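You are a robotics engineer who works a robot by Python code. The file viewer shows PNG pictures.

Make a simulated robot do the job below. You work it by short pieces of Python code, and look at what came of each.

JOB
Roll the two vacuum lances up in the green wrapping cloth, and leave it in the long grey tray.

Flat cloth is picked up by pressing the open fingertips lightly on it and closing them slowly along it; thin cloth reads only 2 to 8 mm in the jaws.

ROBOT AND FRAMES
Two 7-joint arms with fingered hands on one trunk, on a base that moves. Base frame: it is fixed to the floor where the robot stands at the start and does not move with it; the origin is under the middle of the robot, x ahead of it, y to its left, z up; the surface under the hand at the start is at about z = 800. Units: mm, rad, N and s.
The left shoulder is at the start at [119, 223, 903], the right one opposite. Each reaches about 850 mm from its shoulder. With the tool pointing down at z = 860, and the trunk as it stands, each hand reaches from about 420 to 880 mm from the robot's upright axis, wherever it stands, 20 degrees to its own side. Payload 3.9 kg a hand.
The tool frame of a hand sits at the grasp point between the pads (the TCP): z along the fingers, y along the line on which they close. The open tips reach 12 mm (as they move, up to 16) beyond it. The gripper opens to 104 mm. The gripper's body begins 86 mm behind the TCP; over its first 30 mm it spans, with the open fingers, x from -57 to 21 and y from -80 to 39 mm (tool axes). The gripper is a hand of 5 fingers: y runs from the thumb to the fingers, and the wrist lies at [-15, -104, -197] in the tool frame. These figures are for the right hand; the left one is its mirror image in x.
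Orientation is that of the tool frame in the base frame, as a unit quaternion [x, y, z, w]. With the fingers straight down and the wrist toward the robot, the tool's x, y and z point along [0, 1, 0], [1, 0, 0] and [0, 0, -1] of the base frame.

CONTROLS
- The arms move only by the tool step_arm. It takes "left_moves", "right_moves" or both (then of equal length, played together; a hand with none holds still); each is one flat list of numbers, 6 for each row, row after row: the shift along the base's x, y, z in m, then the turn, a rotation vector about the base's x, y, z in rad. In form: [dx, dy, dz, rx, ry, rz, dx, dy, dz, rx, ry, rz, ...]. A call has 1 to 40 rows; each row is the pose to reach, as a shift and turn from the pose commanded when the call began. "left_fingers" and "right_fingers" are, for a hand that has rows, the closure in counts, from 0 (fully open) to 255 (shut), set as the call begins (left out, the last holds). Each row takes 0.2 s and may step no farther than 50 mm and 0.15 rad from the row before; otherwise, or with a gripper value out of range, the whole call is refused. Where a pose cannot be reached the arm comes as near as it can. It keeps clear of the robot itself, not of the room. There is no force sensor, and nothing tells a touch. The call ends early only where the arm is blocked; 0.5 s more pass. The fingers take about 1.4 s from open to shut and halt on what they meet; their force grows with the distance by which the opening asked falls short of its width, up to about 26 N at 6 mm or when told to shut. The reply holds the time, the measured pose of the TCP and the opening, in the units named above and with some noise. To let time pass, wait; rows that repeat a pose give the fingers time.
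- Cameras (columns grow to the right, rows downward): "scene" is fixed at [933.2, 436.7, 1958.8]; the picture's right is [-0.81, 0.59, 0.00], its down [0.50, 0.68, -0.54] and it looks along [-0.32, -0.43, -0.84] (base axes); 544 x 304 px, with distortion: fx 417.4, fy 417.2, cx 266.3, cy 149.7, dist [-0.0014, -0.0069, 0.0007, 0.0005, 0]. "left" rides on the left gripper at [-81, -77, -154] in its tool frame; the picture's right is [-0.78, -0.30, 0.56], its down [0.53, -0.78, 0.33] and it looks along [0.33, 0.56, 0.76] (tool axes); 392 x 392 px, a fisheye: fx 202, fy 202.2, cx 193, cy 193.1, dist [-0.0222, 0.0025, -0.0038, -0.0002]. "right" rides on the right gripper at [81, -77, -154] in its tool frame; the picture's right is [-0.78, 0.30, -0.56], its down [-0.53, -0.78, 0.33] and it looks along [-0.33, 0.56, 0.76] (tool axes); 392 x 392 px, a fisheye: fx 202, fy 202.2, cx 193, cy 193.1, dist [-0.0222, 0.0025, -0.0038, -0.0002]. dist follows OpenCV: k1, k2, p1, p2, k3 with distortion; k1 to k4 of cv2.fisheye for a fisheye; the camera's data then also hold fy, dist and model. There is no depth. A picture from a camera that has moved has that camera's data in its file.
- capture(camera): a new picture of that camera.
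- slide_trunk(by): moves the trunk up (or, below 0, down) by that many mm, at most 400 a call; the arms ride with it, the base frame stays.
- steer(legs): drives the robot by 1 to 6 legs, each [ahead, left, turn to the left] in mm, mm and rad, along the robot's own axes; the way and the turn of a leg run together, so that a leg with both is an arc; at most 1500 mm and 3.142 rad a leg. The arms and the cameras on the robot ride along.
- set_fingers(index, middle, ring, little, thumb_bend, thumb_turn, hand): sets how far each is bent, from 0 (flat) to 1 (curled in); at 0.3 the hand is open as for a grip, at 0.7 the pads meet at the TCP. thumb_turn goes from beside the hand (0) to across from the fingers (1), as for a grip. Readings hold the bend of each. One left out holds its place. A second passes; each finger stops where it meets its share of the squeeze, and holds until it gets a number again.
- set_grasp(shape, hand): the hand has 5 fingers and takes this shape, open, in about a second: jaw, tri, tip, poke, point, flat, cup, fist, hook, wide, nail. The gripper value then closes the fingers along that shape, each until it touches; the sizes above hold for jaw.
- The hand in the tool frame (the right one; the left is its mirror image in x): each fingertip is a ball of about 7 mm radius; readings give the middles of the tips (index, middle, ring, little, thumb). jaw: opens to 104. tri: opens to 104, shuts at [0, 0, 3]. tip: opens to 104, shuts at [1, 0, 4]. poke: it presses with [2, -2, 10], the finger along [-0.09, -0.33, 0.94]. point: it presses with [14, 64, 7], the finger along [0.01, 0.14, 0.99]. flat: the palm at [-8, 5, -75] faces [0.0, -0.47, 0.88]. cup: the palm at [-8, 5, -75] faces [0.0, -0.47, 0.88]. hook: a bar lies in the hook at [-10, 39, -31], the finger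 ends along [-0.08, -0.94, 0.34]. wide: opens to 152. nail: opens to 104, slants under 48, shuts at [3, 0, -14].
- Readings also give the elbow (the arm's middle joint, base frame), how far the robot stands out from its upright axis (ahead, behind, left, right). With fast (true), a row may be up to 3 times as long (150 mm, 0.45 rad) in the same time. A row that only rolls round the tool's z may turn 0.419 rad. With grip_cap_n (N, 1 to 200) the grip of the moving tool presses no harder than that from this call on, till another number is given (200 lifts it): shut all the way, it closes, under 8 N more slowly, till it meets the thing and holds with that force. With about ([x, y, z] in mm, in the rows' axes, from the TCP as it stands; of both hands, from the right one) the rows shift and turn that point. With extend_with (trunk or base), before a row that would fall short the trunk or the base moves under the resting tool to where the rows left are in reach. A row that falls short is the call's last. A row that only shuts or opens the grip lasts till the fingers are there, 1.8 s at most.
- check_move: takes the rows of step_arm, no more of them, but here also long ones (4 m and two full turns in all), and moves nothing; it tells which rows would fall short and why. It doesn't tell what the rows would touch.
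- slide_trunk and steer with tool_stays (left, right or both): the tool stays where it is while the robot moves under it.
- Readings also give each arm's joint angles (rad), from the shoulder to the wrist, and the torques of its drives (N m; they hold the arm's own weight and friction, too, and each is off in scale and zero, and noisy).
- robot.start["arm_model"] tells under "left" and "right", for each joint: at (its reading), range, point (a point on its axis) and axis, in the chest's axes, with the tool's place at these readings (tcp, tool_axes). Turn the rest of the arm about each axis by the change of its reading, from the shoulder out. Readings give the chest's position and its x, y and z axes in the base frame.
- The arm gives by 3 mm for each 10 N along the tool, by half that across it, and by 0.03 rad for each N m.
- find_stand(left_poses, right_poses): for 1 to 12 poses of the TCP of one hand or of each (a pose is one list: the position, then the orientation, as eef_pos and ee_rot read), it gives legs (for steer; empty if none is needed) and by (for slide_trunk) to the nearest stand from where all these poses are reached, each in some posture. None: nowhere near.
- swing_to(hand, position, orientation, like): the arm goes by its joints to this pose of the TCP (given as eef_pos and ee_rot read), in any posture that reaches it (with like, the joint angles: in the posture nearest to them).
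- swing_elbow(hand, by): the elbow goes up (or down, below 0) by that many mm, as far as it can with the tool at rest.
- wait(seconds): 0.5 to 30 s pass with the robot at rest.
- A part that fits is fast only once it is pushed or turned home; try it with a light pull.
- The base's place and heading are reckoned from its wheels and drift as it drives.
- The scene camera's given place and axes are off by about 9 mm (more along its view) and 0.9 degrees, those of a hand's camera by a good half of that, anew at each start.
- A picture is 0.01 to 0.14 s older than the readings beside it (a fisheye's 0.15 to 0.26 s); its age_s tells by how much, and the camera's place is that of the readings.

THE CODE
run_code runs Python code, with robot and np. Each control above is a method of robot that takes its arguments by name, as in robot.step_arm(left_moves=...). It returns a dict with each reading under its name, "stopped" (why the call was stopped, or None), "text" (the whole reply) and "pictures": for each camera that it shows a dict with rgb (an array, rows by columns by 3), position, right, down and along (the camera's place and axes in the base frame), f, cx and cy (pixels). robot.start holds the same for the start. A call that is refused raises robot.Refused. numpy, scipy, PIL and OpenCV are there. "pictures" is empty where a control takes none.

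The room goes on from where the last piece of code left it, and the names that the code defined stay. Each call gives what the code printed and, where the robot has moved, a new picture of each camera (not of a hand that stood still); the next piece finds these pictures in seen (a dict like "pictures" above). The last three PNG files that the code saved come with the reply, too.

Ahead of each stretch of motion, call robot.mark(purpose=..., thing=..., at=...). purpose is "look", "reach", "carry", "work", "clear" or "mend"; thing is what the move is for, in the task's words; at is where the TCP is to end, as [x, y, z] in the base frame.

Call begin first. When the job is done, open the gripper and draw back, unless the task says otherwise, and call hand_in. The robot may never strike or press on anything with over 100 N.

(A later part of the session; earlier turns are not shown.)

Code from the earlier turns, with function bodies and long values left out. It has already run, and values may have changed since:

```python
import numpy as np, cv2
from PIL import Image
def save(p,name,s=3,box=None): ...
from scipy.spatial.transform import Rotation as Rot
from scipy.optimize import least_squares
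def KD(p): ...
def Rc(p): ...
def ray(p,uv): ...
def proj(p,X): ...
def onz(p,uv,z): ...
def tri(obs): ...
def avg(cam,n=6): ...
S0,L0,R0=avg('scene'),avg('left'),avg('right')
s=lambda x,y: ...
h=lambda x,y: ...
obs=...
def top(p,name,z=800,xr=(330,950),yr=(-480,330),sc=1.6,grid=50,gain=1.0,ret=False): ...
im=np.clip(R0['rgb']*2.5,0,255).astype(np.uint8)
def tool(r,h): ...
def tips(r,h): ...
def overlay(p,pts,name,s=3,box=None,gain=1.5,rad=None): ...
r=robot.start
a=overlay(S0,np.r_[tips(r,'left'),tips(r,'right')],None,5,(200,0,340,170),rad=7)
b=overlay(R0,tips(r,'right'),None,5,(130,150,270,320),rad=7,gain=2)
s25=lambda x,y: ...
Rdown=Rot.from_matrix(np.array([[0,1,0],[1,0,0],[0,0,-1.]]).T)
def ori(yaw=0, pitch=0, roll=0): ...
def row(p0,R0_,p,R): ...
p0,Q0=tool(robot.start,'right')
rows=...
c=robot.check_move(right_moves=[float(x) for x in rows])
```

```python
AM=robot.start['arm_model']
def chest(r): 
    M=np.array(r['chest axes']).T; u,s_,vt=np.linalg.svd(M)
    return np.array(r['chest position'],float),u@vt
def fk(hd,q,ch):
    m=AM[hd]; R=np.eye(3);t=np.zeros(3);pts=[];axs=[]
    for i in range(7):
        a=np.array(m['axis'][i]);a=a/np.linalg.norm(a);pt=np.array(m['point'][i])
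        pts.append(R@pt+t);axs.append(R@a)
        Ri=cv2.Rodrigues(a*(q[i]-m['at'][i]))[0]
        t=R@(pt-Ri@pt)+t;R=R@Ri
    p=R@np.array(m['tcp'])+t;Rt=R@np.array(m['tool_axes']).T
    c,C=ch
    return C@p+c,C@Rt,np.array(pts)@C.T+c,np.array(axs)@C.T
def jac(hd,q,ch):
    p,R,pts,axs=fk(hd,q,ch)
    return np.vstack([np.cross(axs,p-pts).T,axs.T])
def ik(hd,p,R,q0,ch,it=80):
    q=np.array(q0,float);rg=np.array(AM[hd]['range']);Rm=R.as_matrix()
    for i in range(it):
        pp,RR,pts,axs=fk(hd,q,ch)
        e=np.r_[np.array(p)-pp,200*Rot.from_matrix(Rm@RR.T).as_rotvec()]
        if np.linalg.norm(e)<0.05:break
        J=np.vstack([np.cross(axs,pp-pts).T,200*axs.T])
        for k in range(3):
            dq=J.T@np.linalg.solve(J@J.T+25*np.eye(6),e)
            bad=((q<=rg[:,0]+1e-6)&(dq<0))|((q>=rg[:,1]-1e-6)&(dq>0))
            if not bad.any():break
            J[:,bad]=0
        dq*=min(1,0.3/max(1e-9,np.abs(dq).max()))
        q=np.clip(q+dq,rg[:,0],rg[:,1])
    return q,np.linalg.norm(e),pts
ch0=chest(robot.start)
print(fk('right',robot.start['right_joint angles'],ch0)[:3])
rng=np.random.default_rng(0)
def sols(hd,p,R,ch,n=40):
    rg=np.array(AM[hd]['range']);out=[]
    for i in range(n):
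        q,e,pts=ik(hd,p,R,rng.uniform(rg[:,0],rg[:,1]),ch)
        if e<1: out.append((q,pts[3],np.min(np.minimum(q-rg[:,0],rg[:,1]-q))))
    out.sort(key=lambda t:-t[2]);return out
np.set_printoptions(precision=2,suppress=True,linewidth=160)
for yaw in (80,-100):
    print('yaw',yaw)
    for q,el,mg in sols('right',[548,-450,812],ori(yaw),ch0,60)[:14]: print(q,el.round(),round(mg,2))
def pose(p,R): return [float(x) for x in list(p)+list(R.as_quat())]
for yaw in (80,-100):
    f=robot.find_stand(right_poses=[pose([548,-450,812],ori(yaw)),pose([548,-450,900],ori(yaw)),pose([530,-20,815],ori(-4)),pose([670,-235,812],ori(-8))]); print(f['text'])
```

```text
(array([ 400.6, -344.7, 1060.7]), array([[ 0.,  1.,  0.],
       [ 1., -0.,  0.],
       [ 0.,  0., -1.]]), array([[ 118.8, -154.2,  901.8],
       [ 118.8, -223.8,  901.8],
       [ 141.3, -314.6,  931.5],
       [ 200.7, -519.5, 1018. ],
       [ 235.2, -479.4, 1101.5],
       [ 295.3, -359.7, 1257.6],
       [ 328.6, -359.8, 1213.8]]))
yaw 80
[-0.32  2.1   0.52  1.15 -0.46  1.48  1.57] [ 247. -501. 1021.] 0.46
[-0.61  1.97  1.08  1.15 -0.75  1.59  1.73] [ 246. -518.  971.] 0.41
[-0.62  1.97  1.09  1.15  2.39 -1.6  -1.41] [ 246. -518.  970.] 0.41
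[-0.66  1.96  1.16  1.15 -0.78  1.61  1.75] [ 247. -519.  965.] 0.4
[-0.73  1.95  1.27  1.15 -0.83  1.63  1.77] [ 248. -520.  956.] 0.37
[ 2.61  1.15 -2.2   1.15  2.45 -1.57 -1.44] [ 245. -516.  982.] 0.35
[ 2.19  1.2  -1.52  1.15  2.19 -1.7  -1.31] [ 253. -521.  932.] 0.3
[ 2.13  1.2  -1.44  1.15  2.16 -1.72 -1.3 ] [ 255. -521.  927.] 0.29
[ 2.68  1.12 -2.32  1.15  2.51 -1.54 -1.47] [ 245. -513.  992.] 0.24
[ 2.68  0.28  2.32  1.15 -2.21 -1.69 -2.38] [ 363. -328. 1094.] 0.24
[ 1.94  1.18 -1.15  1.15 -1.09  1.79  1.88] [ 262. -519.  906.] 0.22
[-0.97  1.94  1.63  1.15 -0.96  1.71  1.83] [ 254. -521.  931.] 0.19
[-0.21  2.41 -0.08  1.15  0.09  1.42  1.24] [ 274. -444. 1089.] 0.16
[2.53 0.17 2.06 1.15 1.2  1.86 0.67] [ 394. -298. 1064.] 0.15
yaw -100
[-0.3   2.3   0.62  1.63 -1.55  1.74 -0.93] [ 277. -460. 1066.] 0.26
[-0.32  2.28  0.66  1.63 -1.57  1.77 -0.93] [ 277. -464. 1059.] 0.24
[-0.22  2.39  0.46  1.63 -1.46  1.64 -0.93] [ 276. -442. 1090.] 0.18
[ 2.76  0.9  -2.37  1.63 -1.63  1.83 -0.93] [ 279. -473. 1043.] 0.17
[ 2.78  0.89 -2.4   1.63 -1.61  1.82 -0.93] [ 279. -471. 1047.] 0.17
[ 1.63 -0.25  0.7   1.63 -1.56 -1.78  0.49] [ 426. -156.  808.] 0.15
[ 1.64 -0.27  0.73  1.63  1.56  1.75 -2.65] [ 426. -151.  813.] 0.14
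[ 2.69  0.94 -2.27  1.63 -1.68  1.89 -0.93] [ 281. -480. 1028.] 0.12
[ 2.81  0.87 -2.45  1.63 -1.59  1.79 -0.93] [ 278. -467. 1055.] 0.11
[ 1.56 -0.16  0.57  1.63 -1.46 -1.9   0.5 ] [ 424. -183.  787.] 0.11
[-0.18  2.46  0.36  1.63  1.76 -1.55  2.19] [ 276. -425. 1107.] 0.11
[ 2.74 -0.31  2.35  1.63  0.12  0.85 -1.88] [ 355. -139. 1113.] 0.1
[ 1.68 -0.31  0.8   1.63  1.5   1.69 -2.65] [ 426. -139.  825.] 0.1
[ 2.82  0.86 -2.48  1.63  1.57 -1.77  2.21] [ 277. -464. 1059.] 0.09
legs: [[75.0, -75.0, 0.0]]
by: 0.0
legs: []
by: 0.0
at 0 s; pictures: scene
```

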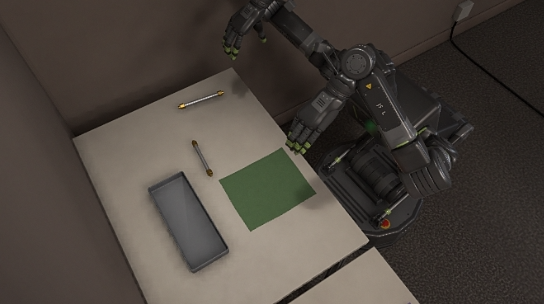

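```python
def branch(hd,p,R,ch,qref,n=14):
    # solutions in the same shoulder/wrist branch, for several elbow swivels
    rg=np.array(AM[hd]['range']);out=[]
    for i in range(n):
        q0=np.clip(np.array(qref)+rng.normal(0,0.5,7)*(i>0),rg[:,0],rg[:,1])
        q,e,pts=ik(hd,p,R,q0,ch,60)
        if e<1 and np.sign(q[5])==np.sign(qref[5]) and abs(q[6]-qref[6])<2.5 and abs(q[4]-qref[4])<2 and pts[3][2]>880: out.append((q,pts[3],np.min(np.minimum(q-rg[:,0],rg[:,1]-q))))
    out.sort(key=lambda t:-t[2]);return out
qR=np.array([2.5,1.0,-1.5,1.6,-1.3,1.8,-2.2]);qL=np.array([2.5,0.8,-1.5,1.5,1.6,-1.8,1.1])
def show(hd,p,R,ch,lab):
    o=branch(hd,p,R,ch,qR if hd=='right' else qL)
    print(hd,lab,p,(o[0][0],o[0][1].round(),round(o[0][2],2)) if o else None)
for yaw in(-4,20,40,80):
    show('right',[470,-90,812],ori(yaw),ch0,yaw); show('left',[480,50,812],ori(-yaw-8),ch0,-yaw)
for th in (-40,30,60,80):
    show('right',[560,-40,830],ori(-4,th),ch0,('th',th)); show('left',[560,0,830],ori(-4,th),ch0,('th',th))
show('right',[670,-235,812],ori(-8),ch0,'A')
show('right',[825,-70,830],ori(-4),ch0,'tray')
show('left',[825,-70,830],ori(-4),ch0,'tray')
```

```text
right -4 [470, -90, 812] (array([ 2.37,  0.63, -1.56,  2.29, -1.8 ,  1.64, -1.43]), array([ 373., -401., 1010.]), np.float64(0.22))
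left 4 [480, 50, 812] (array([ 2.22,  0.54, -1.42,  2.22,  1.26, -1.68,  1.58]), array([401., 373., 977.]), np.float64(0.3))
right 20 [470, -90, 812] (array([ 1.97,  0.72, -1.14,  2.31, -1.89,  1.65, -1.98]), array([ 377., -427.,  911.]), np.float64(0.2))
left -20 [480, 50, 812] (array([ 2.28,  0.68, -1.5 ,  2.22,  1.35, -1.33,  1.12]), array([373., 413., 984.]), np.float64(0.29))
right 40 [470, -90, 812] (array([ 2.04,  0.84, -1.23,  2.26, -1.72,  1.36, -2.39]), array([ 350., -455.,  924.]), np.float64(0.25))
left -40 [480, 50, 812] (array([ 1.97,  0.71, -1.18,  2.16,  1.41, -1.37,  0.63]), array([380., 421., 909.]), np.float64(0.35))
right 80 [470, -90, 812] None
left -80 [480, 50, 812] (array([ 1.96,  0.7 , -1.21,  1.92,  1.87, -1.29, -0.28]), array([382., 418., 906.]), np.float64(0.59))
right ('th', -40) [560, -40, 830] (array([ 2.4 ,  0.34, -1.91,  2.29, -2.59,  1.78, -1.1 ]), array([ 407., -316., 1028.]), np.float64(0.22))
left ('th', -40) [560, 0, 830] (array([ 2.59,  0.23, -2.07,  2.26,  0.59, -1.55,  2.2 ]), array([ 387.,  279., 1083.]), np.float64(0.25))
right ('th', 30) [560, -40, 830] (array([ 2.49,  0.31, -1.86,  1.43, -1.18,  1.48, -2.03]), array([ 398., -307., 1054.]), np.float64(0.48))
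left ('th', 30) [560, 0, 830] (array([ 2.45,  0.21, -1.81,  1.34,  1.95, -1.49,  1.01]), array([ 409.,  272., 1047.]), np.float64(0.51))
right ('th', 60) [560, -40, 830] (array([ 2.41,  0.05, -2.18,  0.83, -0.61,  1.8 , -2.44]), array([ 421., -224., 1031.]), np.float64(0.21))
left ('th', 60) [560, 0, 830] (array([ 2.34, -0.11, -2.13,  0.62,  2.49, -1.9 ,  0.58]), array([ 424.,  170., 1010.]), np.float64(0.11))
right ('th', 80) [560, -40, 830] None
left ('th', 80) [560, 0, 830] None
right A [670, -235, 812] (array([ 2.27,  0.8 , -1.67,  1.64, -1.89,  1.32, -2.12]), array([ 350., -446.,  972.]), np.float64(0.69))
right tray [825, -70, 830] (array([ 2.22, -0.16, -2.05,  0.18, -1.27,  1.13, -2.71]), array([ 432., -155.,  971.]), np.float64(0.14))
left tray [825, -70, 830] None
at 0 s; pictures: none, as the robot has not moved
```

```python
from scipy.spatial.transform import Slerp
from scipy.interpolate import CubicSpline,PchipInterpolator
CMD={hd:tool(robot.start,hd) for hd in('left','right')}
CMD={hd:(CMD[hd][0],Rdown) for hd in CMD}
LOG=[]
def path(start,wps,n=None,v=35,w=0.12,ease=True):
    # smooth path through waypoints [(p,R),...]; returns list of poses
    P_=[np.array(start[0],float)]+[np.array(p,float) for p,R in wps]; Rs=[start[1]]+[R for p,R in wps]
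    d=[max(np.linalg.norm(P_[i+1]-P_[i])/v,(Rs[i+1]*Rs[i].inv()).magnitude()/w,1e-3) for i in range(len(wps))]
    s_=np.r_[0,np.cumsum(d)]
    if n is None: n=max(2,int(np.ceil(s_[-1]*(1.25 if ease else 1))))
    u=np.arange(1,n+1)/n
    if ease:
        a=0.2; f=lambda t: np.where(t<a,t*t/(2*a),np.where(t>1-a,(1-a)-(1-t)**2/(2*a),t-a/2))/(1-a); u=f(u)
    u=np.clip(u*s_[-1],0,s_[-1])
    pp=PchipInterpolator(s_,np.array(P_))(u); rr=Slerp(s_,Rot.concatenate(Rs))(u)
    return [(pp[i],rr[i]) for i in range(n)]
def flat(hd,ps):
    out=[]
    for p,R in ps: out+=row(CMD[hd][0],CMD[hd][1],p,R)
    return [float(x) for x in out]
def report(r,hds=('left','right')):
    print('t',r['t'],'stopped',r['stopped'])
    for hd in hds:
        p,R=tool(r,hd)
        print(hd,'pos',p,'err',p-CMD[hd][0],'roterr',(R*CMD[hd][1].inv()).as_rotvec()*57.3,'grip',r[hd+'_grip_width'],'\n   q',r[hd+'_joint angles'],'tau',r[hd+'_joint torques'],'elbow',r[hd+'_elbow'])
        print('   tips',np.array(r[hd+'_fingertips']).tolist(),'bend',r[hd+'_bend'])
def run(left=None,right=None,lf=None,rf=None,quiet=False,**kw):
    global last
    a={}
    if left is not None: a['left_moves']=flat('left',left)
    if right is not None: a['right_moves']=flat('right',right)
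    if lf is not None: a['left_fingers']=int(lf)
    if rf is not None: a['right_fingers']=int(rf)
    r=robot.step_arm(**a,**kw); last=r; LOG.append(r)
    for hd,ps in(('left',left),('right',right)):
        if ps is not None: CMD[hd]=(np.array(ps[-1][0],float),ps[-1][1])
    if not quiet or r['stopped']: report(r,[hd for hd,ps in(('left',left),('right',right)) if ps is not None])
    if r['stopped']: print(r['text'])
    return r
def chk(left=None,right=None):
    a={}
    if left is not None: a['left_moves']=flat('left',left)
    if right is not None: a['right_moves']=flat('right',right)
    t=robot.check_move(**a)['text']; print(t); return t
def mark(purpose,thing,at): robot.mark(purpose=purpose,thing=thing,at=[float(x) for x in at])
ps=path(CMD['right'],[([548,-448,890],ori(-100))])
print(len(ps)); t=chk(right=ps+path(ps[-1],[([548,-448,812],ori(-100))]))
if 'short' not in t:
    mark('reach','long vacuum lance',[548,-448,890])
    r=run(right=ps,rf=150)
```

```text
19
right hand would fall short: row 10 (row 10: joint 1, 6 at its end (1 is at the shoulder); short by 14.0 mm and 0.122 rad; another posture of the arm reaches the last pose; with extend_with the robot looks for a place from which the rows are in reach)
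right fingertips at the last pose, as now bent (base frame): [[542.0, -505.0, 810.0], [525.0, -503.0, 809.0], [508.0, -500.0, 813.0], [494.0, -495.0, 832.0], [556.0, -389.0, 811.0]]
at 0 s; pictures: scene
```

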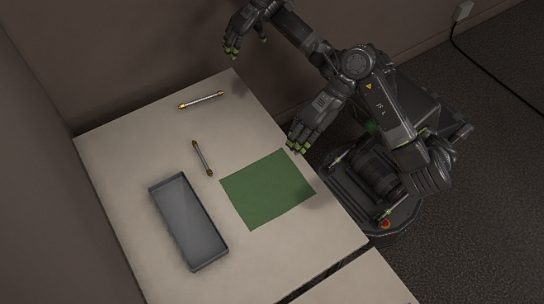

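```python
for mid in [([500,-410,950],ori(-30)),([520,-420,920],ori(-45)),([510,-420,940],ori(-40,8))]:
    ps=path(CMD['right'],[mid,([548,-448,880],ori(-100))])
    print(len(ps)); t=chk(right=ps+path(ps[-1],[([548,-448,812],ori(-100))]))
```

```text
19
every row is in reach
right fingertips at the last pose, as now bent (base frame): [[542.0, -505.0, 810.0], [525.0, -503.0, 809.0], [508.0, -500.0, 813.0], [494.0, -495.0, 832.0], [556.0, -389.0, 811.0]]
19
every row is in reach
right fingertips at the last pose, as now bent (base frame): [[542.0, -505.0, 810.0], [525.0, -503.0, 809.0], [508.0, -500.0, 813.0], [494.0, -495.0, 832.0], [556.0, -389.0, 811.0]]
19
every row is in reach
right fingertips at the last pose, as now bent (base frame): [[542.0, -505.0, 810.0], [525.0, -503.0, 809.0], [508.0, -500.0, 813.0], [494.0, -495.0, 832.0], [556.0, -389.0, 811.0]]
at 0 s; pictures: scene
```

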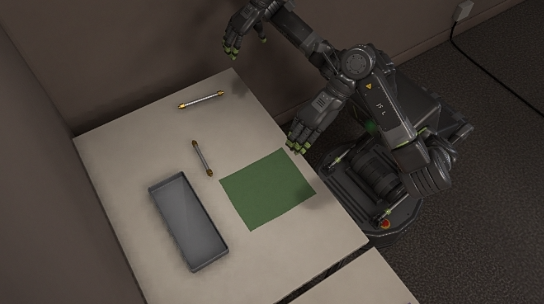

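```python
ps=path(CMD['right'],[([520,-420,920],ori(-45)),([548,-448,875],ori(-100))])
mark('reach','long vacuum lance',[548,-448,875])
r=run(right=ps,rf=150)
R1=avg('right');S1=avg('scene');r1=r
save(R1,'r.png',3)
top(R1,'t.png',z=810,xr=(430,700),yr=(-560,-280),sc=4,grid=20,gain=1.5)
```

```text
t 4.8 stopped None
right pos [ 545.6 -446.7  875.8] err [-2.4  1.3  0.8] roterr [0.13 0.22 0.13] grip 43.6 
   q [2.773, 0.916, -2.19, 1.566, -1.658, 2.019, -1.026] tau [12.66, -6.82, 5.79, -1.89, -0.55, 0.44, -0.08] elbow [275.4, -473.4, 1047.2]
   tips [[6.3, 27.9, 3.7], [-11.1, 29.7, 3.5], [-27.1, 29.4, -0.5], [-42.2, 30.2, -12.4], [0.1, -29.3, 3.4]] bend [0.54, 0.54, 0.53, 0.54, 0.53, 1.0]
at 5 s; pictures: scene, right, r.png, t.png
```

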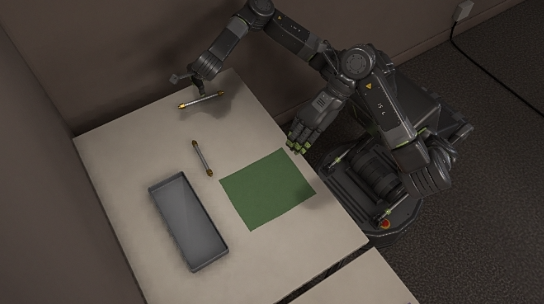

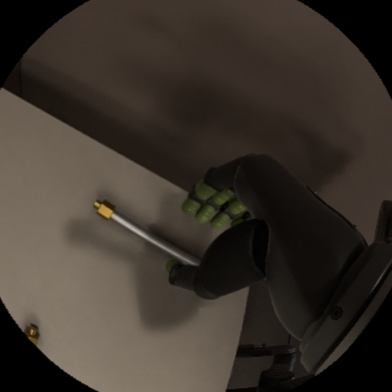

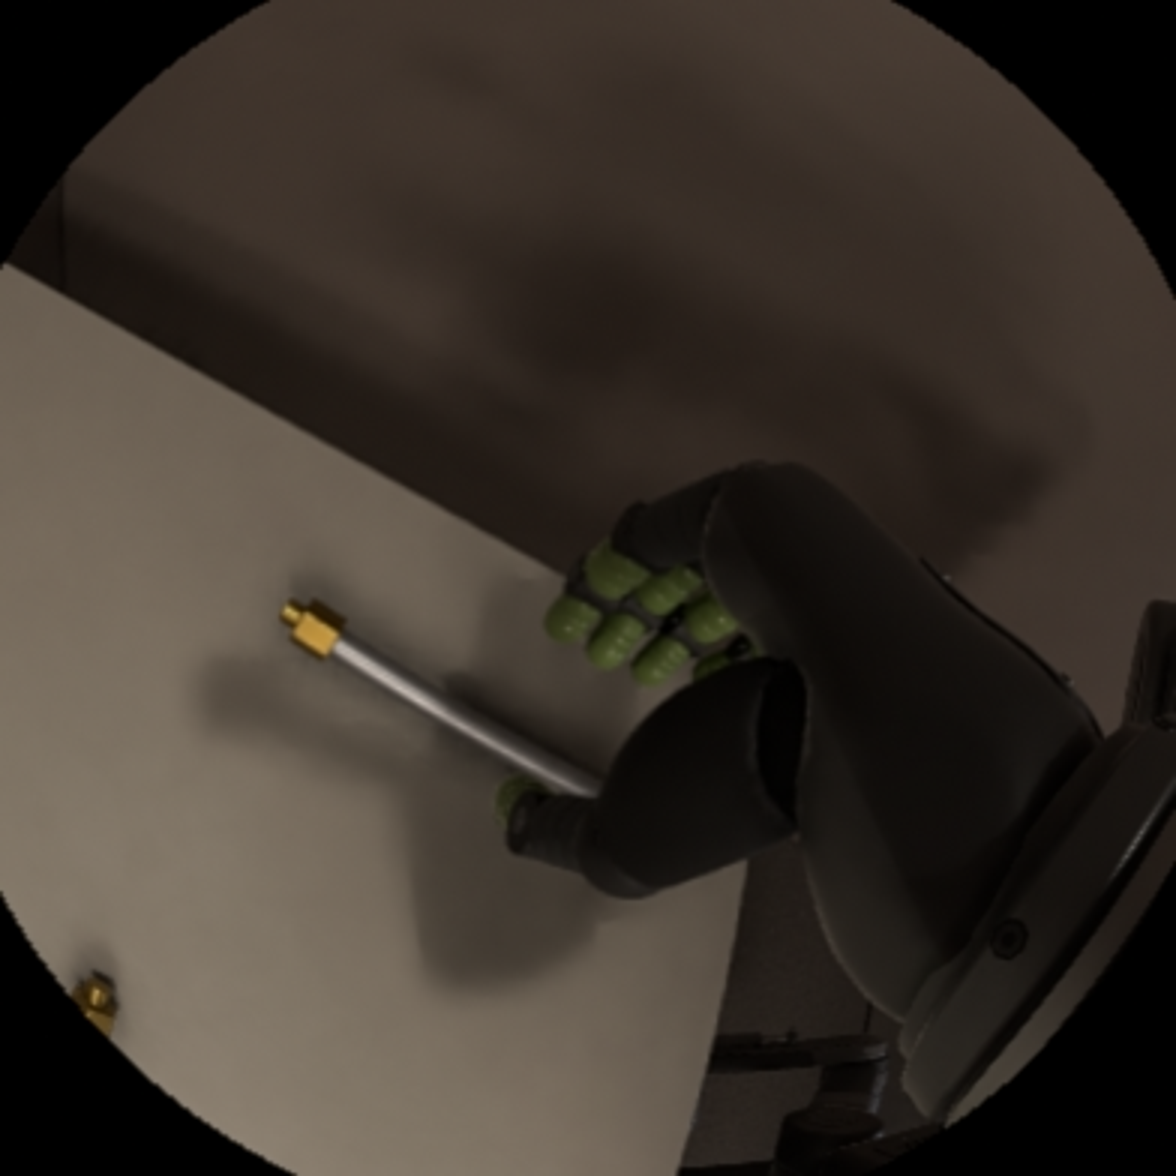

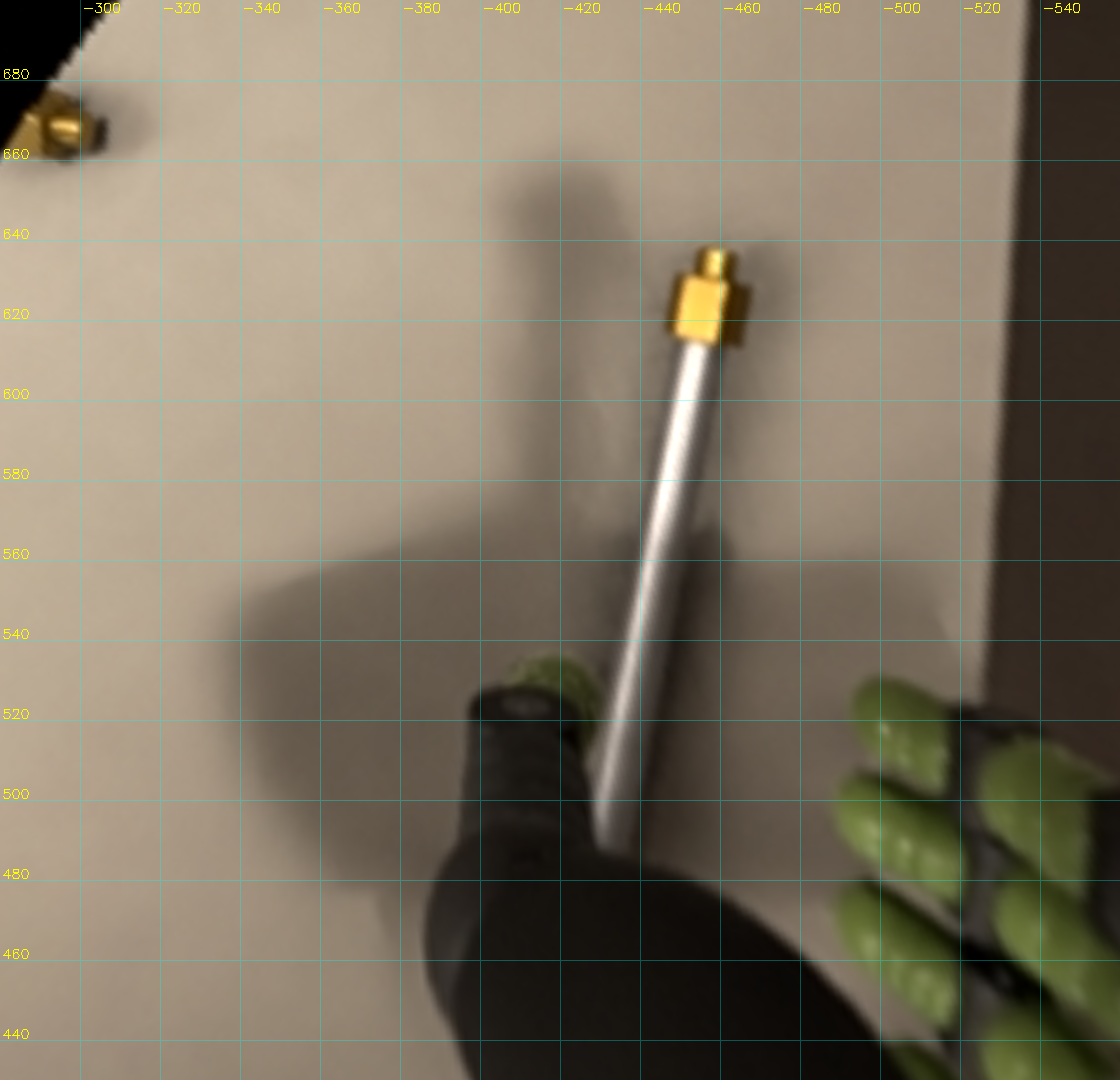

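```python
def corr(p,cam,x,r=None):
    # x: 3 shift (camera axes, mm) + 3 rotation (camera axes, rad)
    q=dict(p);R=Rc(p);R2=R@cv2.Rodrigues(np.array(x[3:6],float))[0]
    q['position']=p['position']+R@x[:3];q['right'],q['down'],q['along']=R2.T
    return q
VW={'S0':(S0,'scene'),'L0':(L0,'left'),'R0':(R0,'right'),'R1':(R1,'right')}
OB=[]  # (view, feature, uv, sigma)
nm={id(S0):'S0',id(L0):'L0',id(R0):'R0'}
for k,o in obs.items():
    for p,uv in o: OB.append((nm[id(p)],k,uv,0.8 if k[0]=='t' else 0.5))
OB+=[('R1','B1',h(319,629),0.6)]
FIX=[] # (view, X, uv, sigma)
tR=tips(robot.start,'right');tL=tips(robot.start,'left');tR1=tips(r1,'right')
for i,uv in zip((0,1,2,4),[(196.6,182.6),(209,192),(223.2,198.2),(159.6,300.6)]): FIX.append(('R0',tR[i],np.array(uv),1.5))
for i,uv in zip((0,1,2,4),[(181.2,182.6),(169.6,191.6),(156.6,197),(213.2,290.6)]): FIX.append(('L0',tL[i],np.array(uv),1.5))
for i,uv in zip((0,1,2,4),[(568,622),(610,646),(655,662),(518,803)]): FIX.append(('R1',tR1[i],h(*uv),1.5))
FIX+=[('S0',tR[4],np.array([263.2,40.2]),0.8),('S0',tR[0],np.array([233.2,57.6]),0.8)]
LN=[] # (view,line,uv)
LN+=[('R1','right',h(5,262)),('R1','right',h(565,577)),('R1','near',h(747,865)),('R1','near',h(680,1168)),
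     ('R0','right',h(722,420)),('R0','right',h(660,620)),('R0','right',h(600,772)),('R0','near',h(2,530)),('R0','near',h(420,848)),
     ('S0','right',s(51,355)),('S0','right',s(688,69)),('S0','near',s(688,69)),('S0','near',s(1237,763)),('L0','near',h(567,934)),('L0','near',h(1174,657))]
CAL={c:np.zeros(6) for c in('scene','left','right')};ZT=800.
def BA(verbose=True):
    global ZT,FE
    names=sorted({o[1] for o in OB});lines=['right','near']
    x0=np.r_[CAL['scene'],CAL['left'],CAL['right'],ZT,[-530,0.],[400,0.],np.concatenate([onz(VW[[o for o in OB if o[1]==k][0][0]][0],[o for o in OB if o[1]==k][0][2],805) for k in names])]
    def res(x,lab=None):
        cal={'scene':x[:6],'left':x[6:12],'right':x[12:18]};zt=x[18]
        V={k:corr(p,c,cal[c]) for k,(p,c) in VW.items()}
        F={k:x[23+3*i:26+3*i] for i,k in enumerate(names)}
        e=[]
        for v,k,uv,sg in OB:
            d=proj(V[v],F[k])[0]-uv;e+=list(d/sg)
            if lab is not None and np.abs(d).max()>1: lab.append((v,k,d.round(1)))
        for v,X,uv,sg in FIX:
            d=proj(V[v],X)[0]-uv;e+=list(d/sg)
            if lab is not None: lab.append((v,'tip',d.round(1)))
        for v,l,uv in LN:
            X=onz(V[v],uv,zt);dist=np.linalg.norm(X-V[v]['position'])
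            d=(X[1]-x[19]-x[20]*(X[0]-600)) if l=='right' else (X[0]-x[21]-x[22]*X[1])
            e.append(d/(dist/V[v]['f']*0.7))
        for k in names:
            if k[0]=='c': e.append((F[k][2]-zt-1.5)/1)
            if k[0]=='T': e.append((F[k][2]-zt)/0.5)
            if k[0] in 'AB': e.append((F[k][2]-zt-9)/1)
        e+=list(x[:3]/np.array([7,7,12]))+list(x[3:6]/0.012)
        for o in(6,12): e+=list(x[o:o+3]/4)+list(x[o+3:o+6]/0.008)
        e.append((zt-800)/10); e.append((x[20]+x[22])/0.002)
        return np.array(e)
    so=least_squares(res,x0,loss='soft_l1',f_scale=2,x_scale='jac');x=so.x
    CAL.update(scene=x[:6],left=x[6:12],right=x[12:18]);ZT=x[18]
    FE={k:x[23+3*i:26+3*i] for i,k in enumerate(names)}
    cov=np.linalg.inv(so.jac.T@so.jac);sd=np.sqrt(np.diag(cov))
    if verbose:
        lab=[];res(x,lab);print('cost',so.cost,lab)
        for c in CAL: print(c,CAL[c][:3],CAL[c][3:]*57.3)
        print('ZT',ZT,sd[18],'lines',x[19],x[20]*57.3,x[21],x[22]*57.3)
        for i,k in enumerate(names): print(k,FE[k],sd[23+3*i:26+3*i])
BA()
C=lambda p,c:corr(p,c,CAL[c])
top(C(R1,'right'),'t.png',z=ZT+9,xr=(430,700),yr=(-560,-280),sc=4,grid=20,gain=1.5)
```

```text
cost 33.96519964529791 [('S0', 't_nr', array([1.6, 0.5])), ('R0', 'tip', array([ 1.3, -0.5])), ('R0', 'tip', array([ 0.5, -1.8])), ('R0', 'tip', array([-0.4, -1.2])), ('R0', 'tip', array([ 4.4, -3.3])), ('L0', 'tip', array([-0.8,  1.4])), ('L0', 'tip', array([ 0.2, -0.4])), ('L0', 'tip', array([-0.2,  0.2])), ('L0', 'tip', array([-0.9, -1.2])), ('R1', 'tip', array([-1.7,  0.9])), ('R1', 'tip', array([-1.1,  0.1])), ('R1', 'tip', array([-1.7,  1.6])), ('R1', 'tip', array([ 0.9, -0.7])), ('S0', 'tip', array([-0.1, -0.1])), ('S0', 'tip', array([-0.4,  0.2]))]
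scene [ 3.98 -0.89 -7.37] [ 0.08  0.69 -0.01]
left [-3.4  -2.75 -3.25] [-0.1   1.15 -0.12]
right [ 5.24 -4.01 12.24] [-0.56  0.47  0.47]
ZT 802.4629356039593 1.4515481465787639 lines -541.5858558062052 -4.442425058959261 402.0825666666404 4.4599461133297735
A1 [ 678.11 -179.88  811.58] [1.72 1.3  1.68]
A2 [ 658.8  -302.52  811.64] [1.52 1.32 1.71]
B1 [ 613.01 -464.55  811.76] [0.85 0.94 1.69]
B2 [ 472.08 -435.42  811.39] [1.26 1.29 1.72]
T_fr [ 975.42 -568.24  802.55] [2.39 2.81 1.55]
T_nl [424.85 281.31 802.44] [2.49 2.6  1.53]
c_fl [686.68  53.75 803.73] [2.28 1.68 1.67]
c_fr [ 668.87 -144.54  803.77] [1.75 1.3  1.68]
c_nl [450.5   74.39 804.08] [1.9  1.72 1.73]
c_nr [ 431.66 -124.42  803.78] [1.29 1.25 1.66]
t_fl [883.43  58.34 831.01] [3.29 2.3  3.17]
t_fr [ 861.76 -233.77  830.57] [2.86 2.22 3.19]
t_nl [771.02  65.64 826.86] [2.92 2.15 2.98]
t_nr [ 745.29 -222.71  826.06] [2.92 2.14 3.4 ]
at 5 s; pictures: t.png
```

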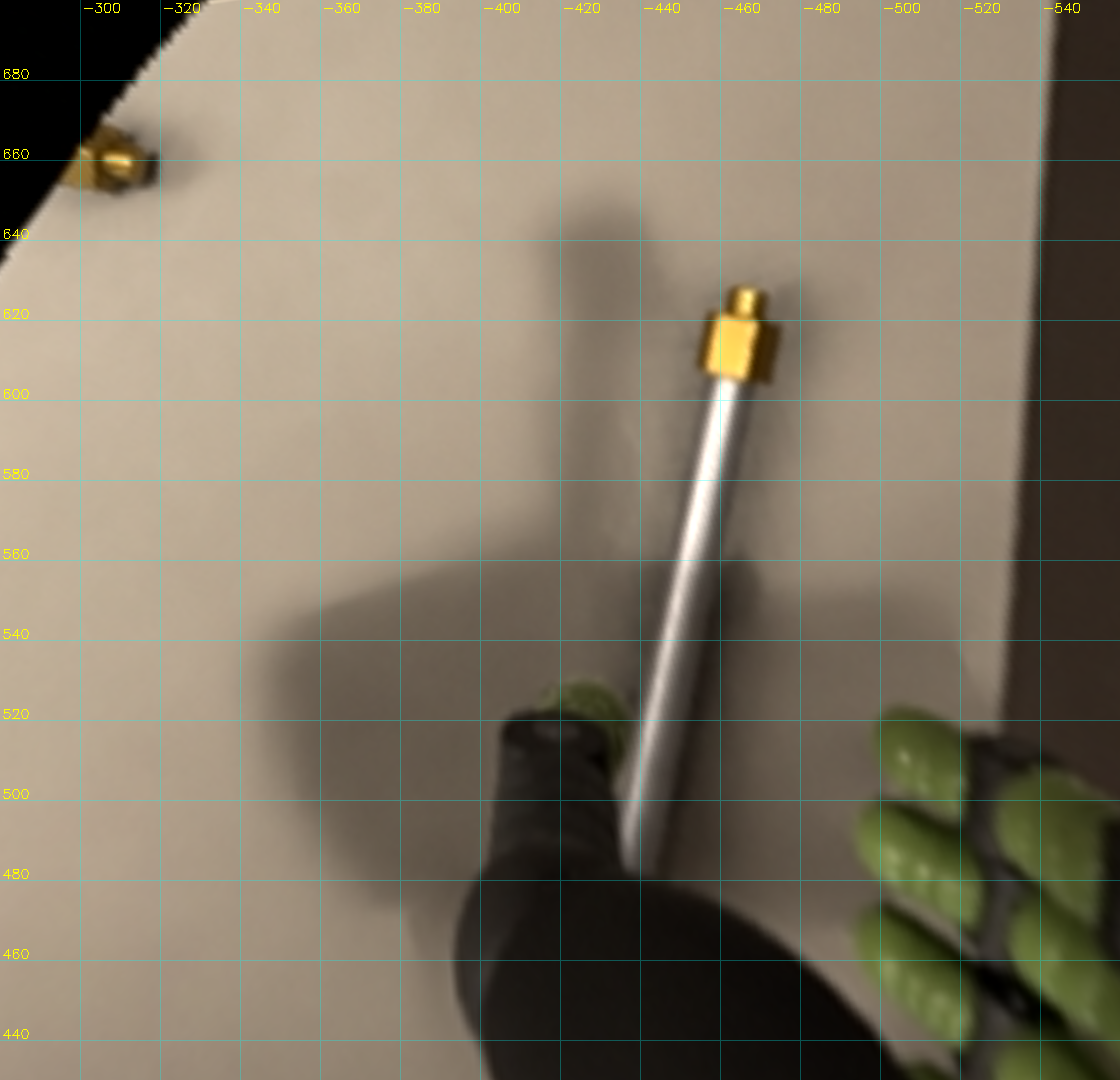

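```python
ps=path(CMD['right'],[([546.5,-451.2,814],ori(-101.7))],v=15)
mark('reach','long vacuum lance',[544,-450,814])
r=run(right=ps)
R2=avg('right');r2=r
overlay(C(R2,'right'),np.r_[tips(r,'right'),[FE['B1'],FE['B2']]],'r.png',5,(80,130,280,330),gain=2,rad=7);
```

```text
t 6.4 stopped None
right pos [ 543.9 -449.3  813.7] err [-2.6  1.9 -0.3] roterr [-0.14 -0.22  0.11] grip 43.6 
   q [2.677, 0.97, -2.208, 1.653, -1.696, 1.944, -0.904] tau [12.04, -6.01, 5.8, -1.67, -0.53, 0.44, -0.02] elbow [278.9, -486.2, 1020.1]
   tips [[6.3, 27.9, 3.7], [-11.1, 29.7, 3.5], [-27.1, 29.4, -0.5], [-42.2, 30.2, -12.4], [0.1, -29.3, 3.4]] bend [0.54, 0.54, 0.53, 0.54, 0.53, 1.0]
at 6 s; pictures: scene, right, r.png
```

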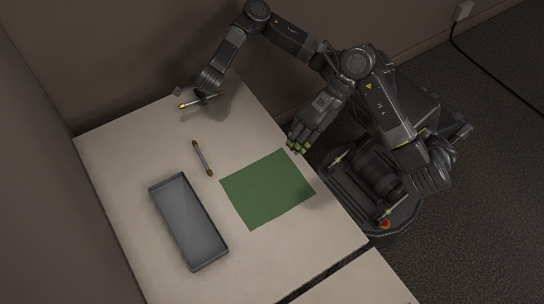

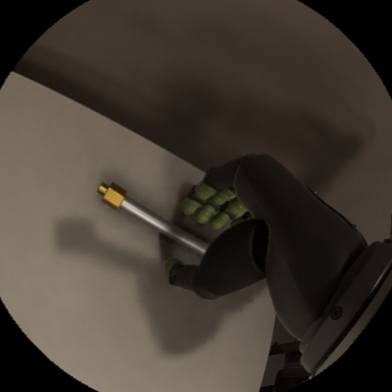

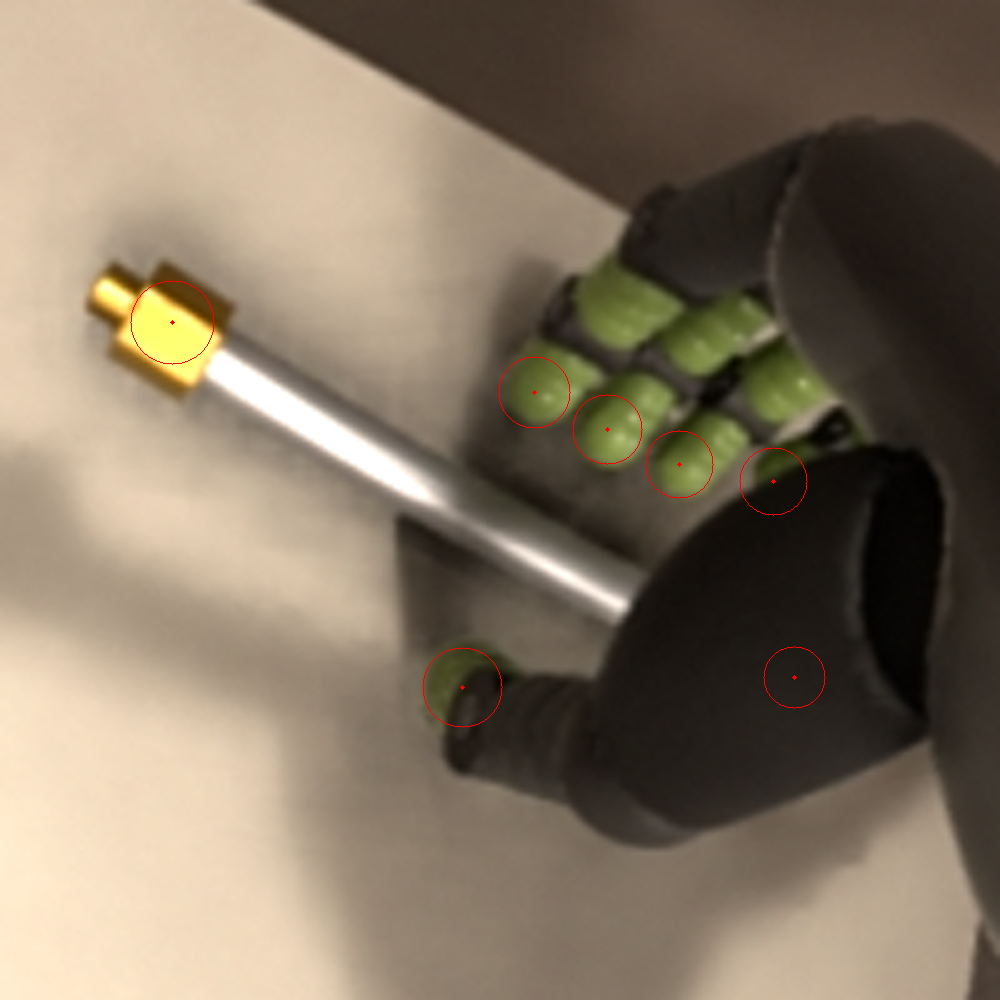

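```python
CMD['right']=(CMD['right'][0]+np.array([-2.5,1.6,0]),CMD['right'][1])
mark('reach','long vacuum lance',CMD['right'][0])
r=run(right=[CMD['right']],rf=255,grip_cap_n=15)
R3=avg('right');r3=r
overlay(C(R3,'right'),np.r_[tips(r,'right'),[FE['B1'],FE['B2']]],'r.png',5,(80,130,280,330),gain=2,rad=7);
```

```text
t 8.6 stopped None
right pos [ 543.9 -448.5  815.2] err [-0.1  1.1  1.2] roterr [-0.01 -0.11  0.34] grip 13.0 
   q [2.691, 0.962, -2.232, 1.648, -1.684, 1.934, -0.908] tau [10.98, -6.29, 5.23, -1.95, -0.21, 0.19, -0.02] elbow [276.7, -483.4, 1026.3]
   tips [[6.2, 12.3, 4.0], [-10.9, 12.2, 4.1], [-28.2, 8.0, 0.2], [-42.6, 8.8, -11.8], [0.0, -16.7, 2.8]] bend [0.67, 0.66, 0.69, 0.7, 0.63, 1.0]
at 9 s; pictures: scene, right, r.png
```

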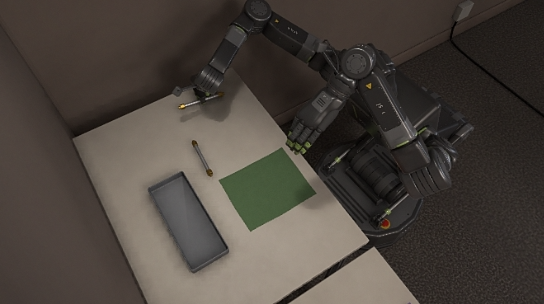

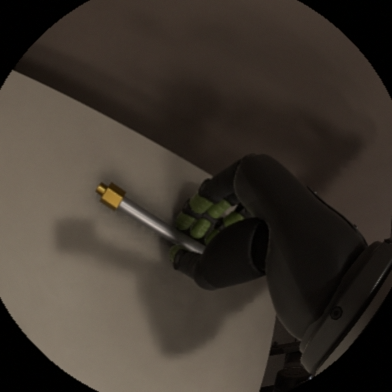

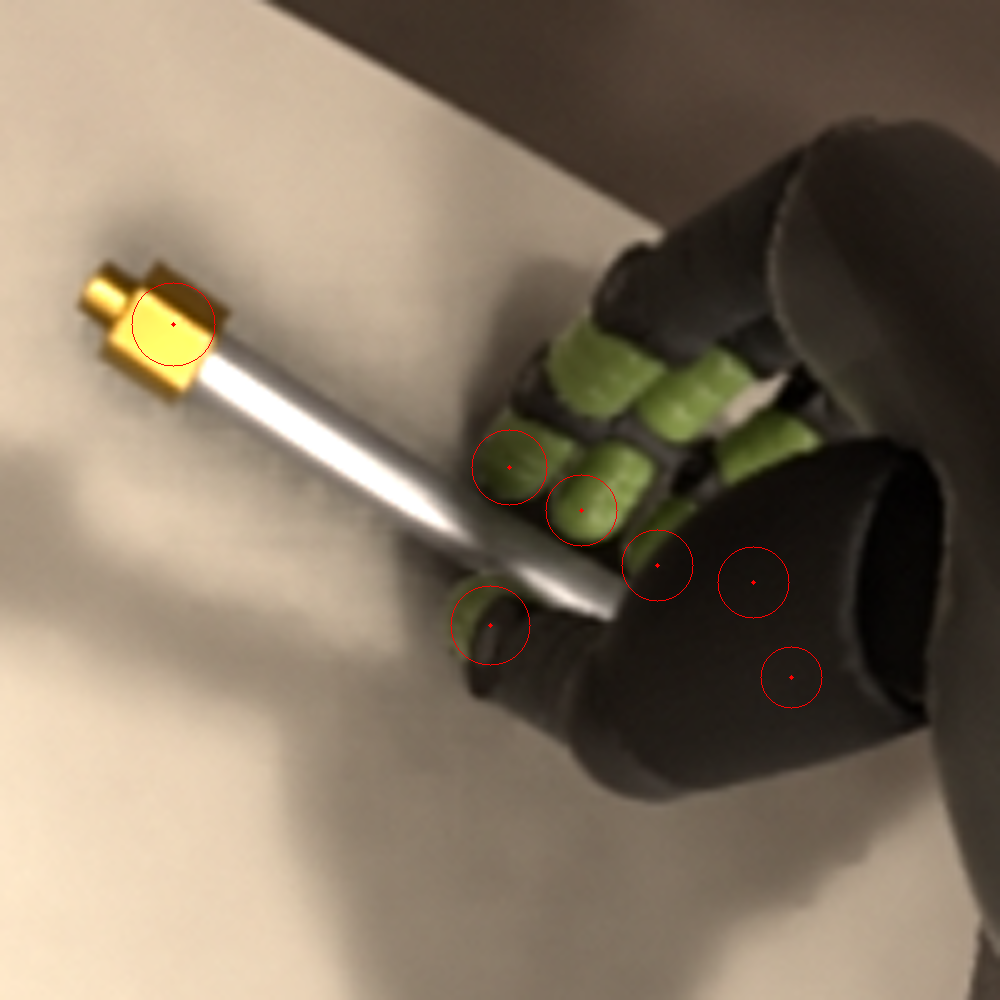

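```python
h5=lambda x,y,b=(80,130):np.array([b[0]+(x+.5)/5-.5,b[1]+(y+.5)/5-.5])
VW['R2']=(R2,'right'); OB.append(('R2','B1',h5(170,330),0.5))
LN+=[('R2','right',h5(250,2)),('R2','right',h5(625,213))]
BA()
a=top(C(R2,'right'),None,z=ZT+9,xr=(500,640),yr=(-500,-410),sc=7,grid=10,gain=1.7,ret=True)
b=top(C(R3,'right'),None,z=ZT+9,xr=(500,640),yr=(-500,-410),sc=7,grid=10,gain=1.7,ret=True)
c=top(C(R1,'right'),None,z=ZT+9,xr=(500,640),yr=(-500,-410),sc=7,grid=10,gain=1.7,ret=True)
Image.fromarray(np.hstack([a,b,c])).save('t.png')
```

```text
cost 38.62865386526948 [('S0', 't_nr', array([1.6, 0.5])), ('R0', 'tip', array([ 1.4, -0.2])), ('R0', 'tip', array([ 0.5, -1.6])), ('R0', 'tip', array([-0.3, -1. ])), ('R0', 'tip', array([ 4.4, -3.3])), ('L0', 'tip', array([-0.7,  1.2])), ('L0', 'tip', array([ 0.3, -0.5])), ('L0', 'tip', array([-0.1,  0.1])), ('L0', 'tip', array([-0.7, -1.4])), ('R1', 'tip', array([-1.6,  1.1])), ('R1', 'tip', array([-1. ,  0.3])), ('R1', 'tip', array([-1.7,  1.8])), ('R1', 'tip', array([ 1. , -0.6])), ('S0', 'tip', array([-0.3, -0.2])), ('S0', 'tip', array([-0.6, -0.1]))]
scene [ 2.26 -0.71 -9.79] [0.04 0.79 0.01]
left [-3.22 -2.6  -3.15] [-0.12  1.07 -0.04]
right [ 5.66 -4.73 11.83] [-0.69  0.33  0.5 ]
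ZT 801.2069727073033 1.4335481511344863 lines -540.8560829201355 -4.545234794065936 401.63994588866893 4.549139271727291
A1 [ 678.42 -179.22  810.36] [1.7  1.29 1.67]
A2 [ 658.93 -302.07  810.38] [1.5  1.32 1.69]
B1 [ 613.1  -464.36  810.3 ] [0.76 0.9  1.64]
B2 [ 471.7  -435.24  810.13] [1.25 1.31 1.71]
T_fr [ 975.59 -568.2   801.25] [2.33 2.83 1.53]
T_nl [424.91 283.26 801.19] [2.49 2.53 1.51]
c_fl [687.29  54.92 802.58] [2.26 1.64 1.66]
c_fr [ 669.2  -143.79  802.56] [1.73 1.28 1.67]
c_nl [450.51  75.65 802.83] [1.9  1.68 1.72]
c_nr [ 431.54 -123.35  802.66] [1.28 1.21 1.65]
t_fl [884.42  59.25 829.94] [3.26 2.28 3.2 ]
t_fr [ 862.38 -233.44  829.15] [2.84 2.23 3.19]
t_nl [771.77  66.69 825.92] [2.9  2.12 3.  ]
t_nr [ 745.65 -222.21  824.83] [2.92 2.14 3.41]
at 9 s; pictures: t.png
```

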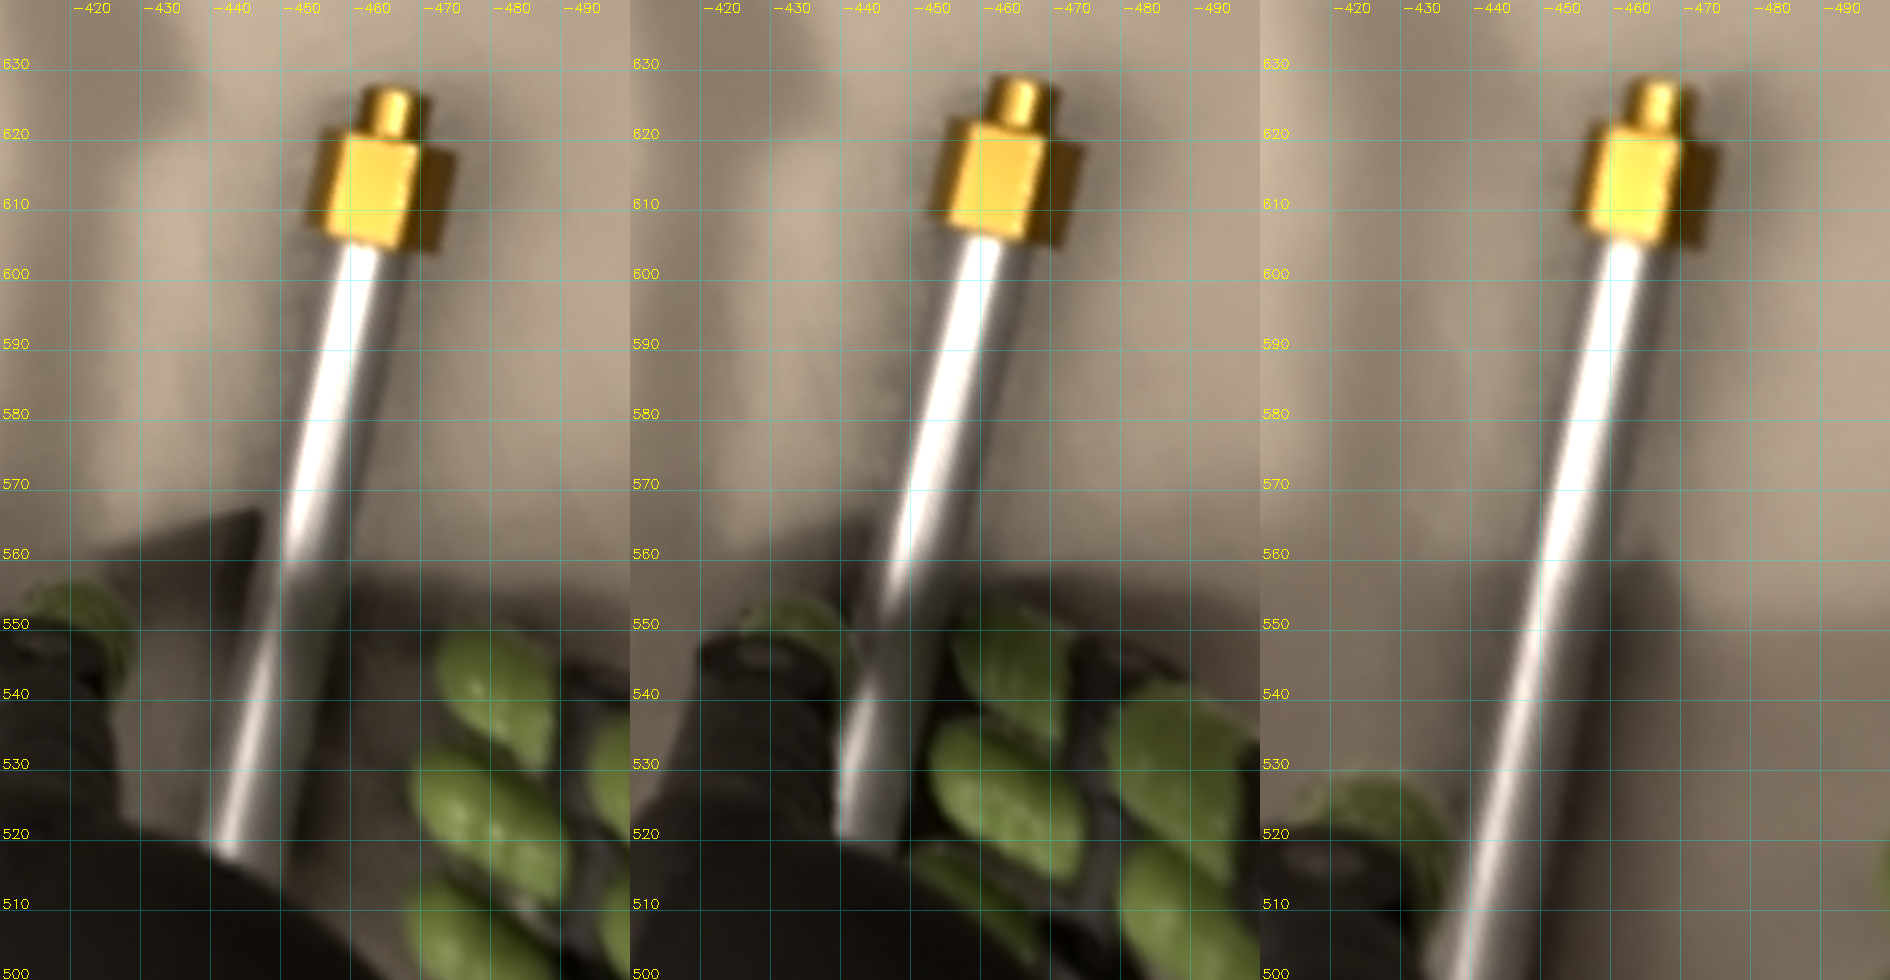

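```python
p,Q=CMD['right']
mark('carry','long vacuum lance',p+[0,0,45])
r=run(right=[(p+[0,0,z],Q) for z in (3,9,19,32,45)])
R4=avg('right');r4=r
overlay(C(R4,'right'),np.r_[tips(r,'right'),[FE['B1']+[0,0,45],FE['B2']+[0,0,45]]],'r.png',5,(80,130,280,330),gain=2,rad=7);
```

```text
t 10.0 stopped None
right pos [ 544.3 -449.6  859.2] err [ 0.3 -0.   0.2] roterr [-0.01 -0.11  0.22] grip 0.2 
   q [2.745, 0.93, -2.196, 1.581, -1.665, 2.004, -0.979] tau [11.67, -7.4, 5.67, -2.65, -0.54, 0.37, -0.07] elbow [275.6, -474.0, 1039.6]
   tips [[6.0, 3.8, 5.3], [-10.7, 4.3, 4.7], [-27.4, 3.6, 0.3], [-42.1, 5.6, -12.6], [-0.5, -7.4, 3.4]] bend [0.69, 0.71, 0.71, 0.71, 0.7, 1.0]
at 10 s; pictures: scene, right, r.png
```

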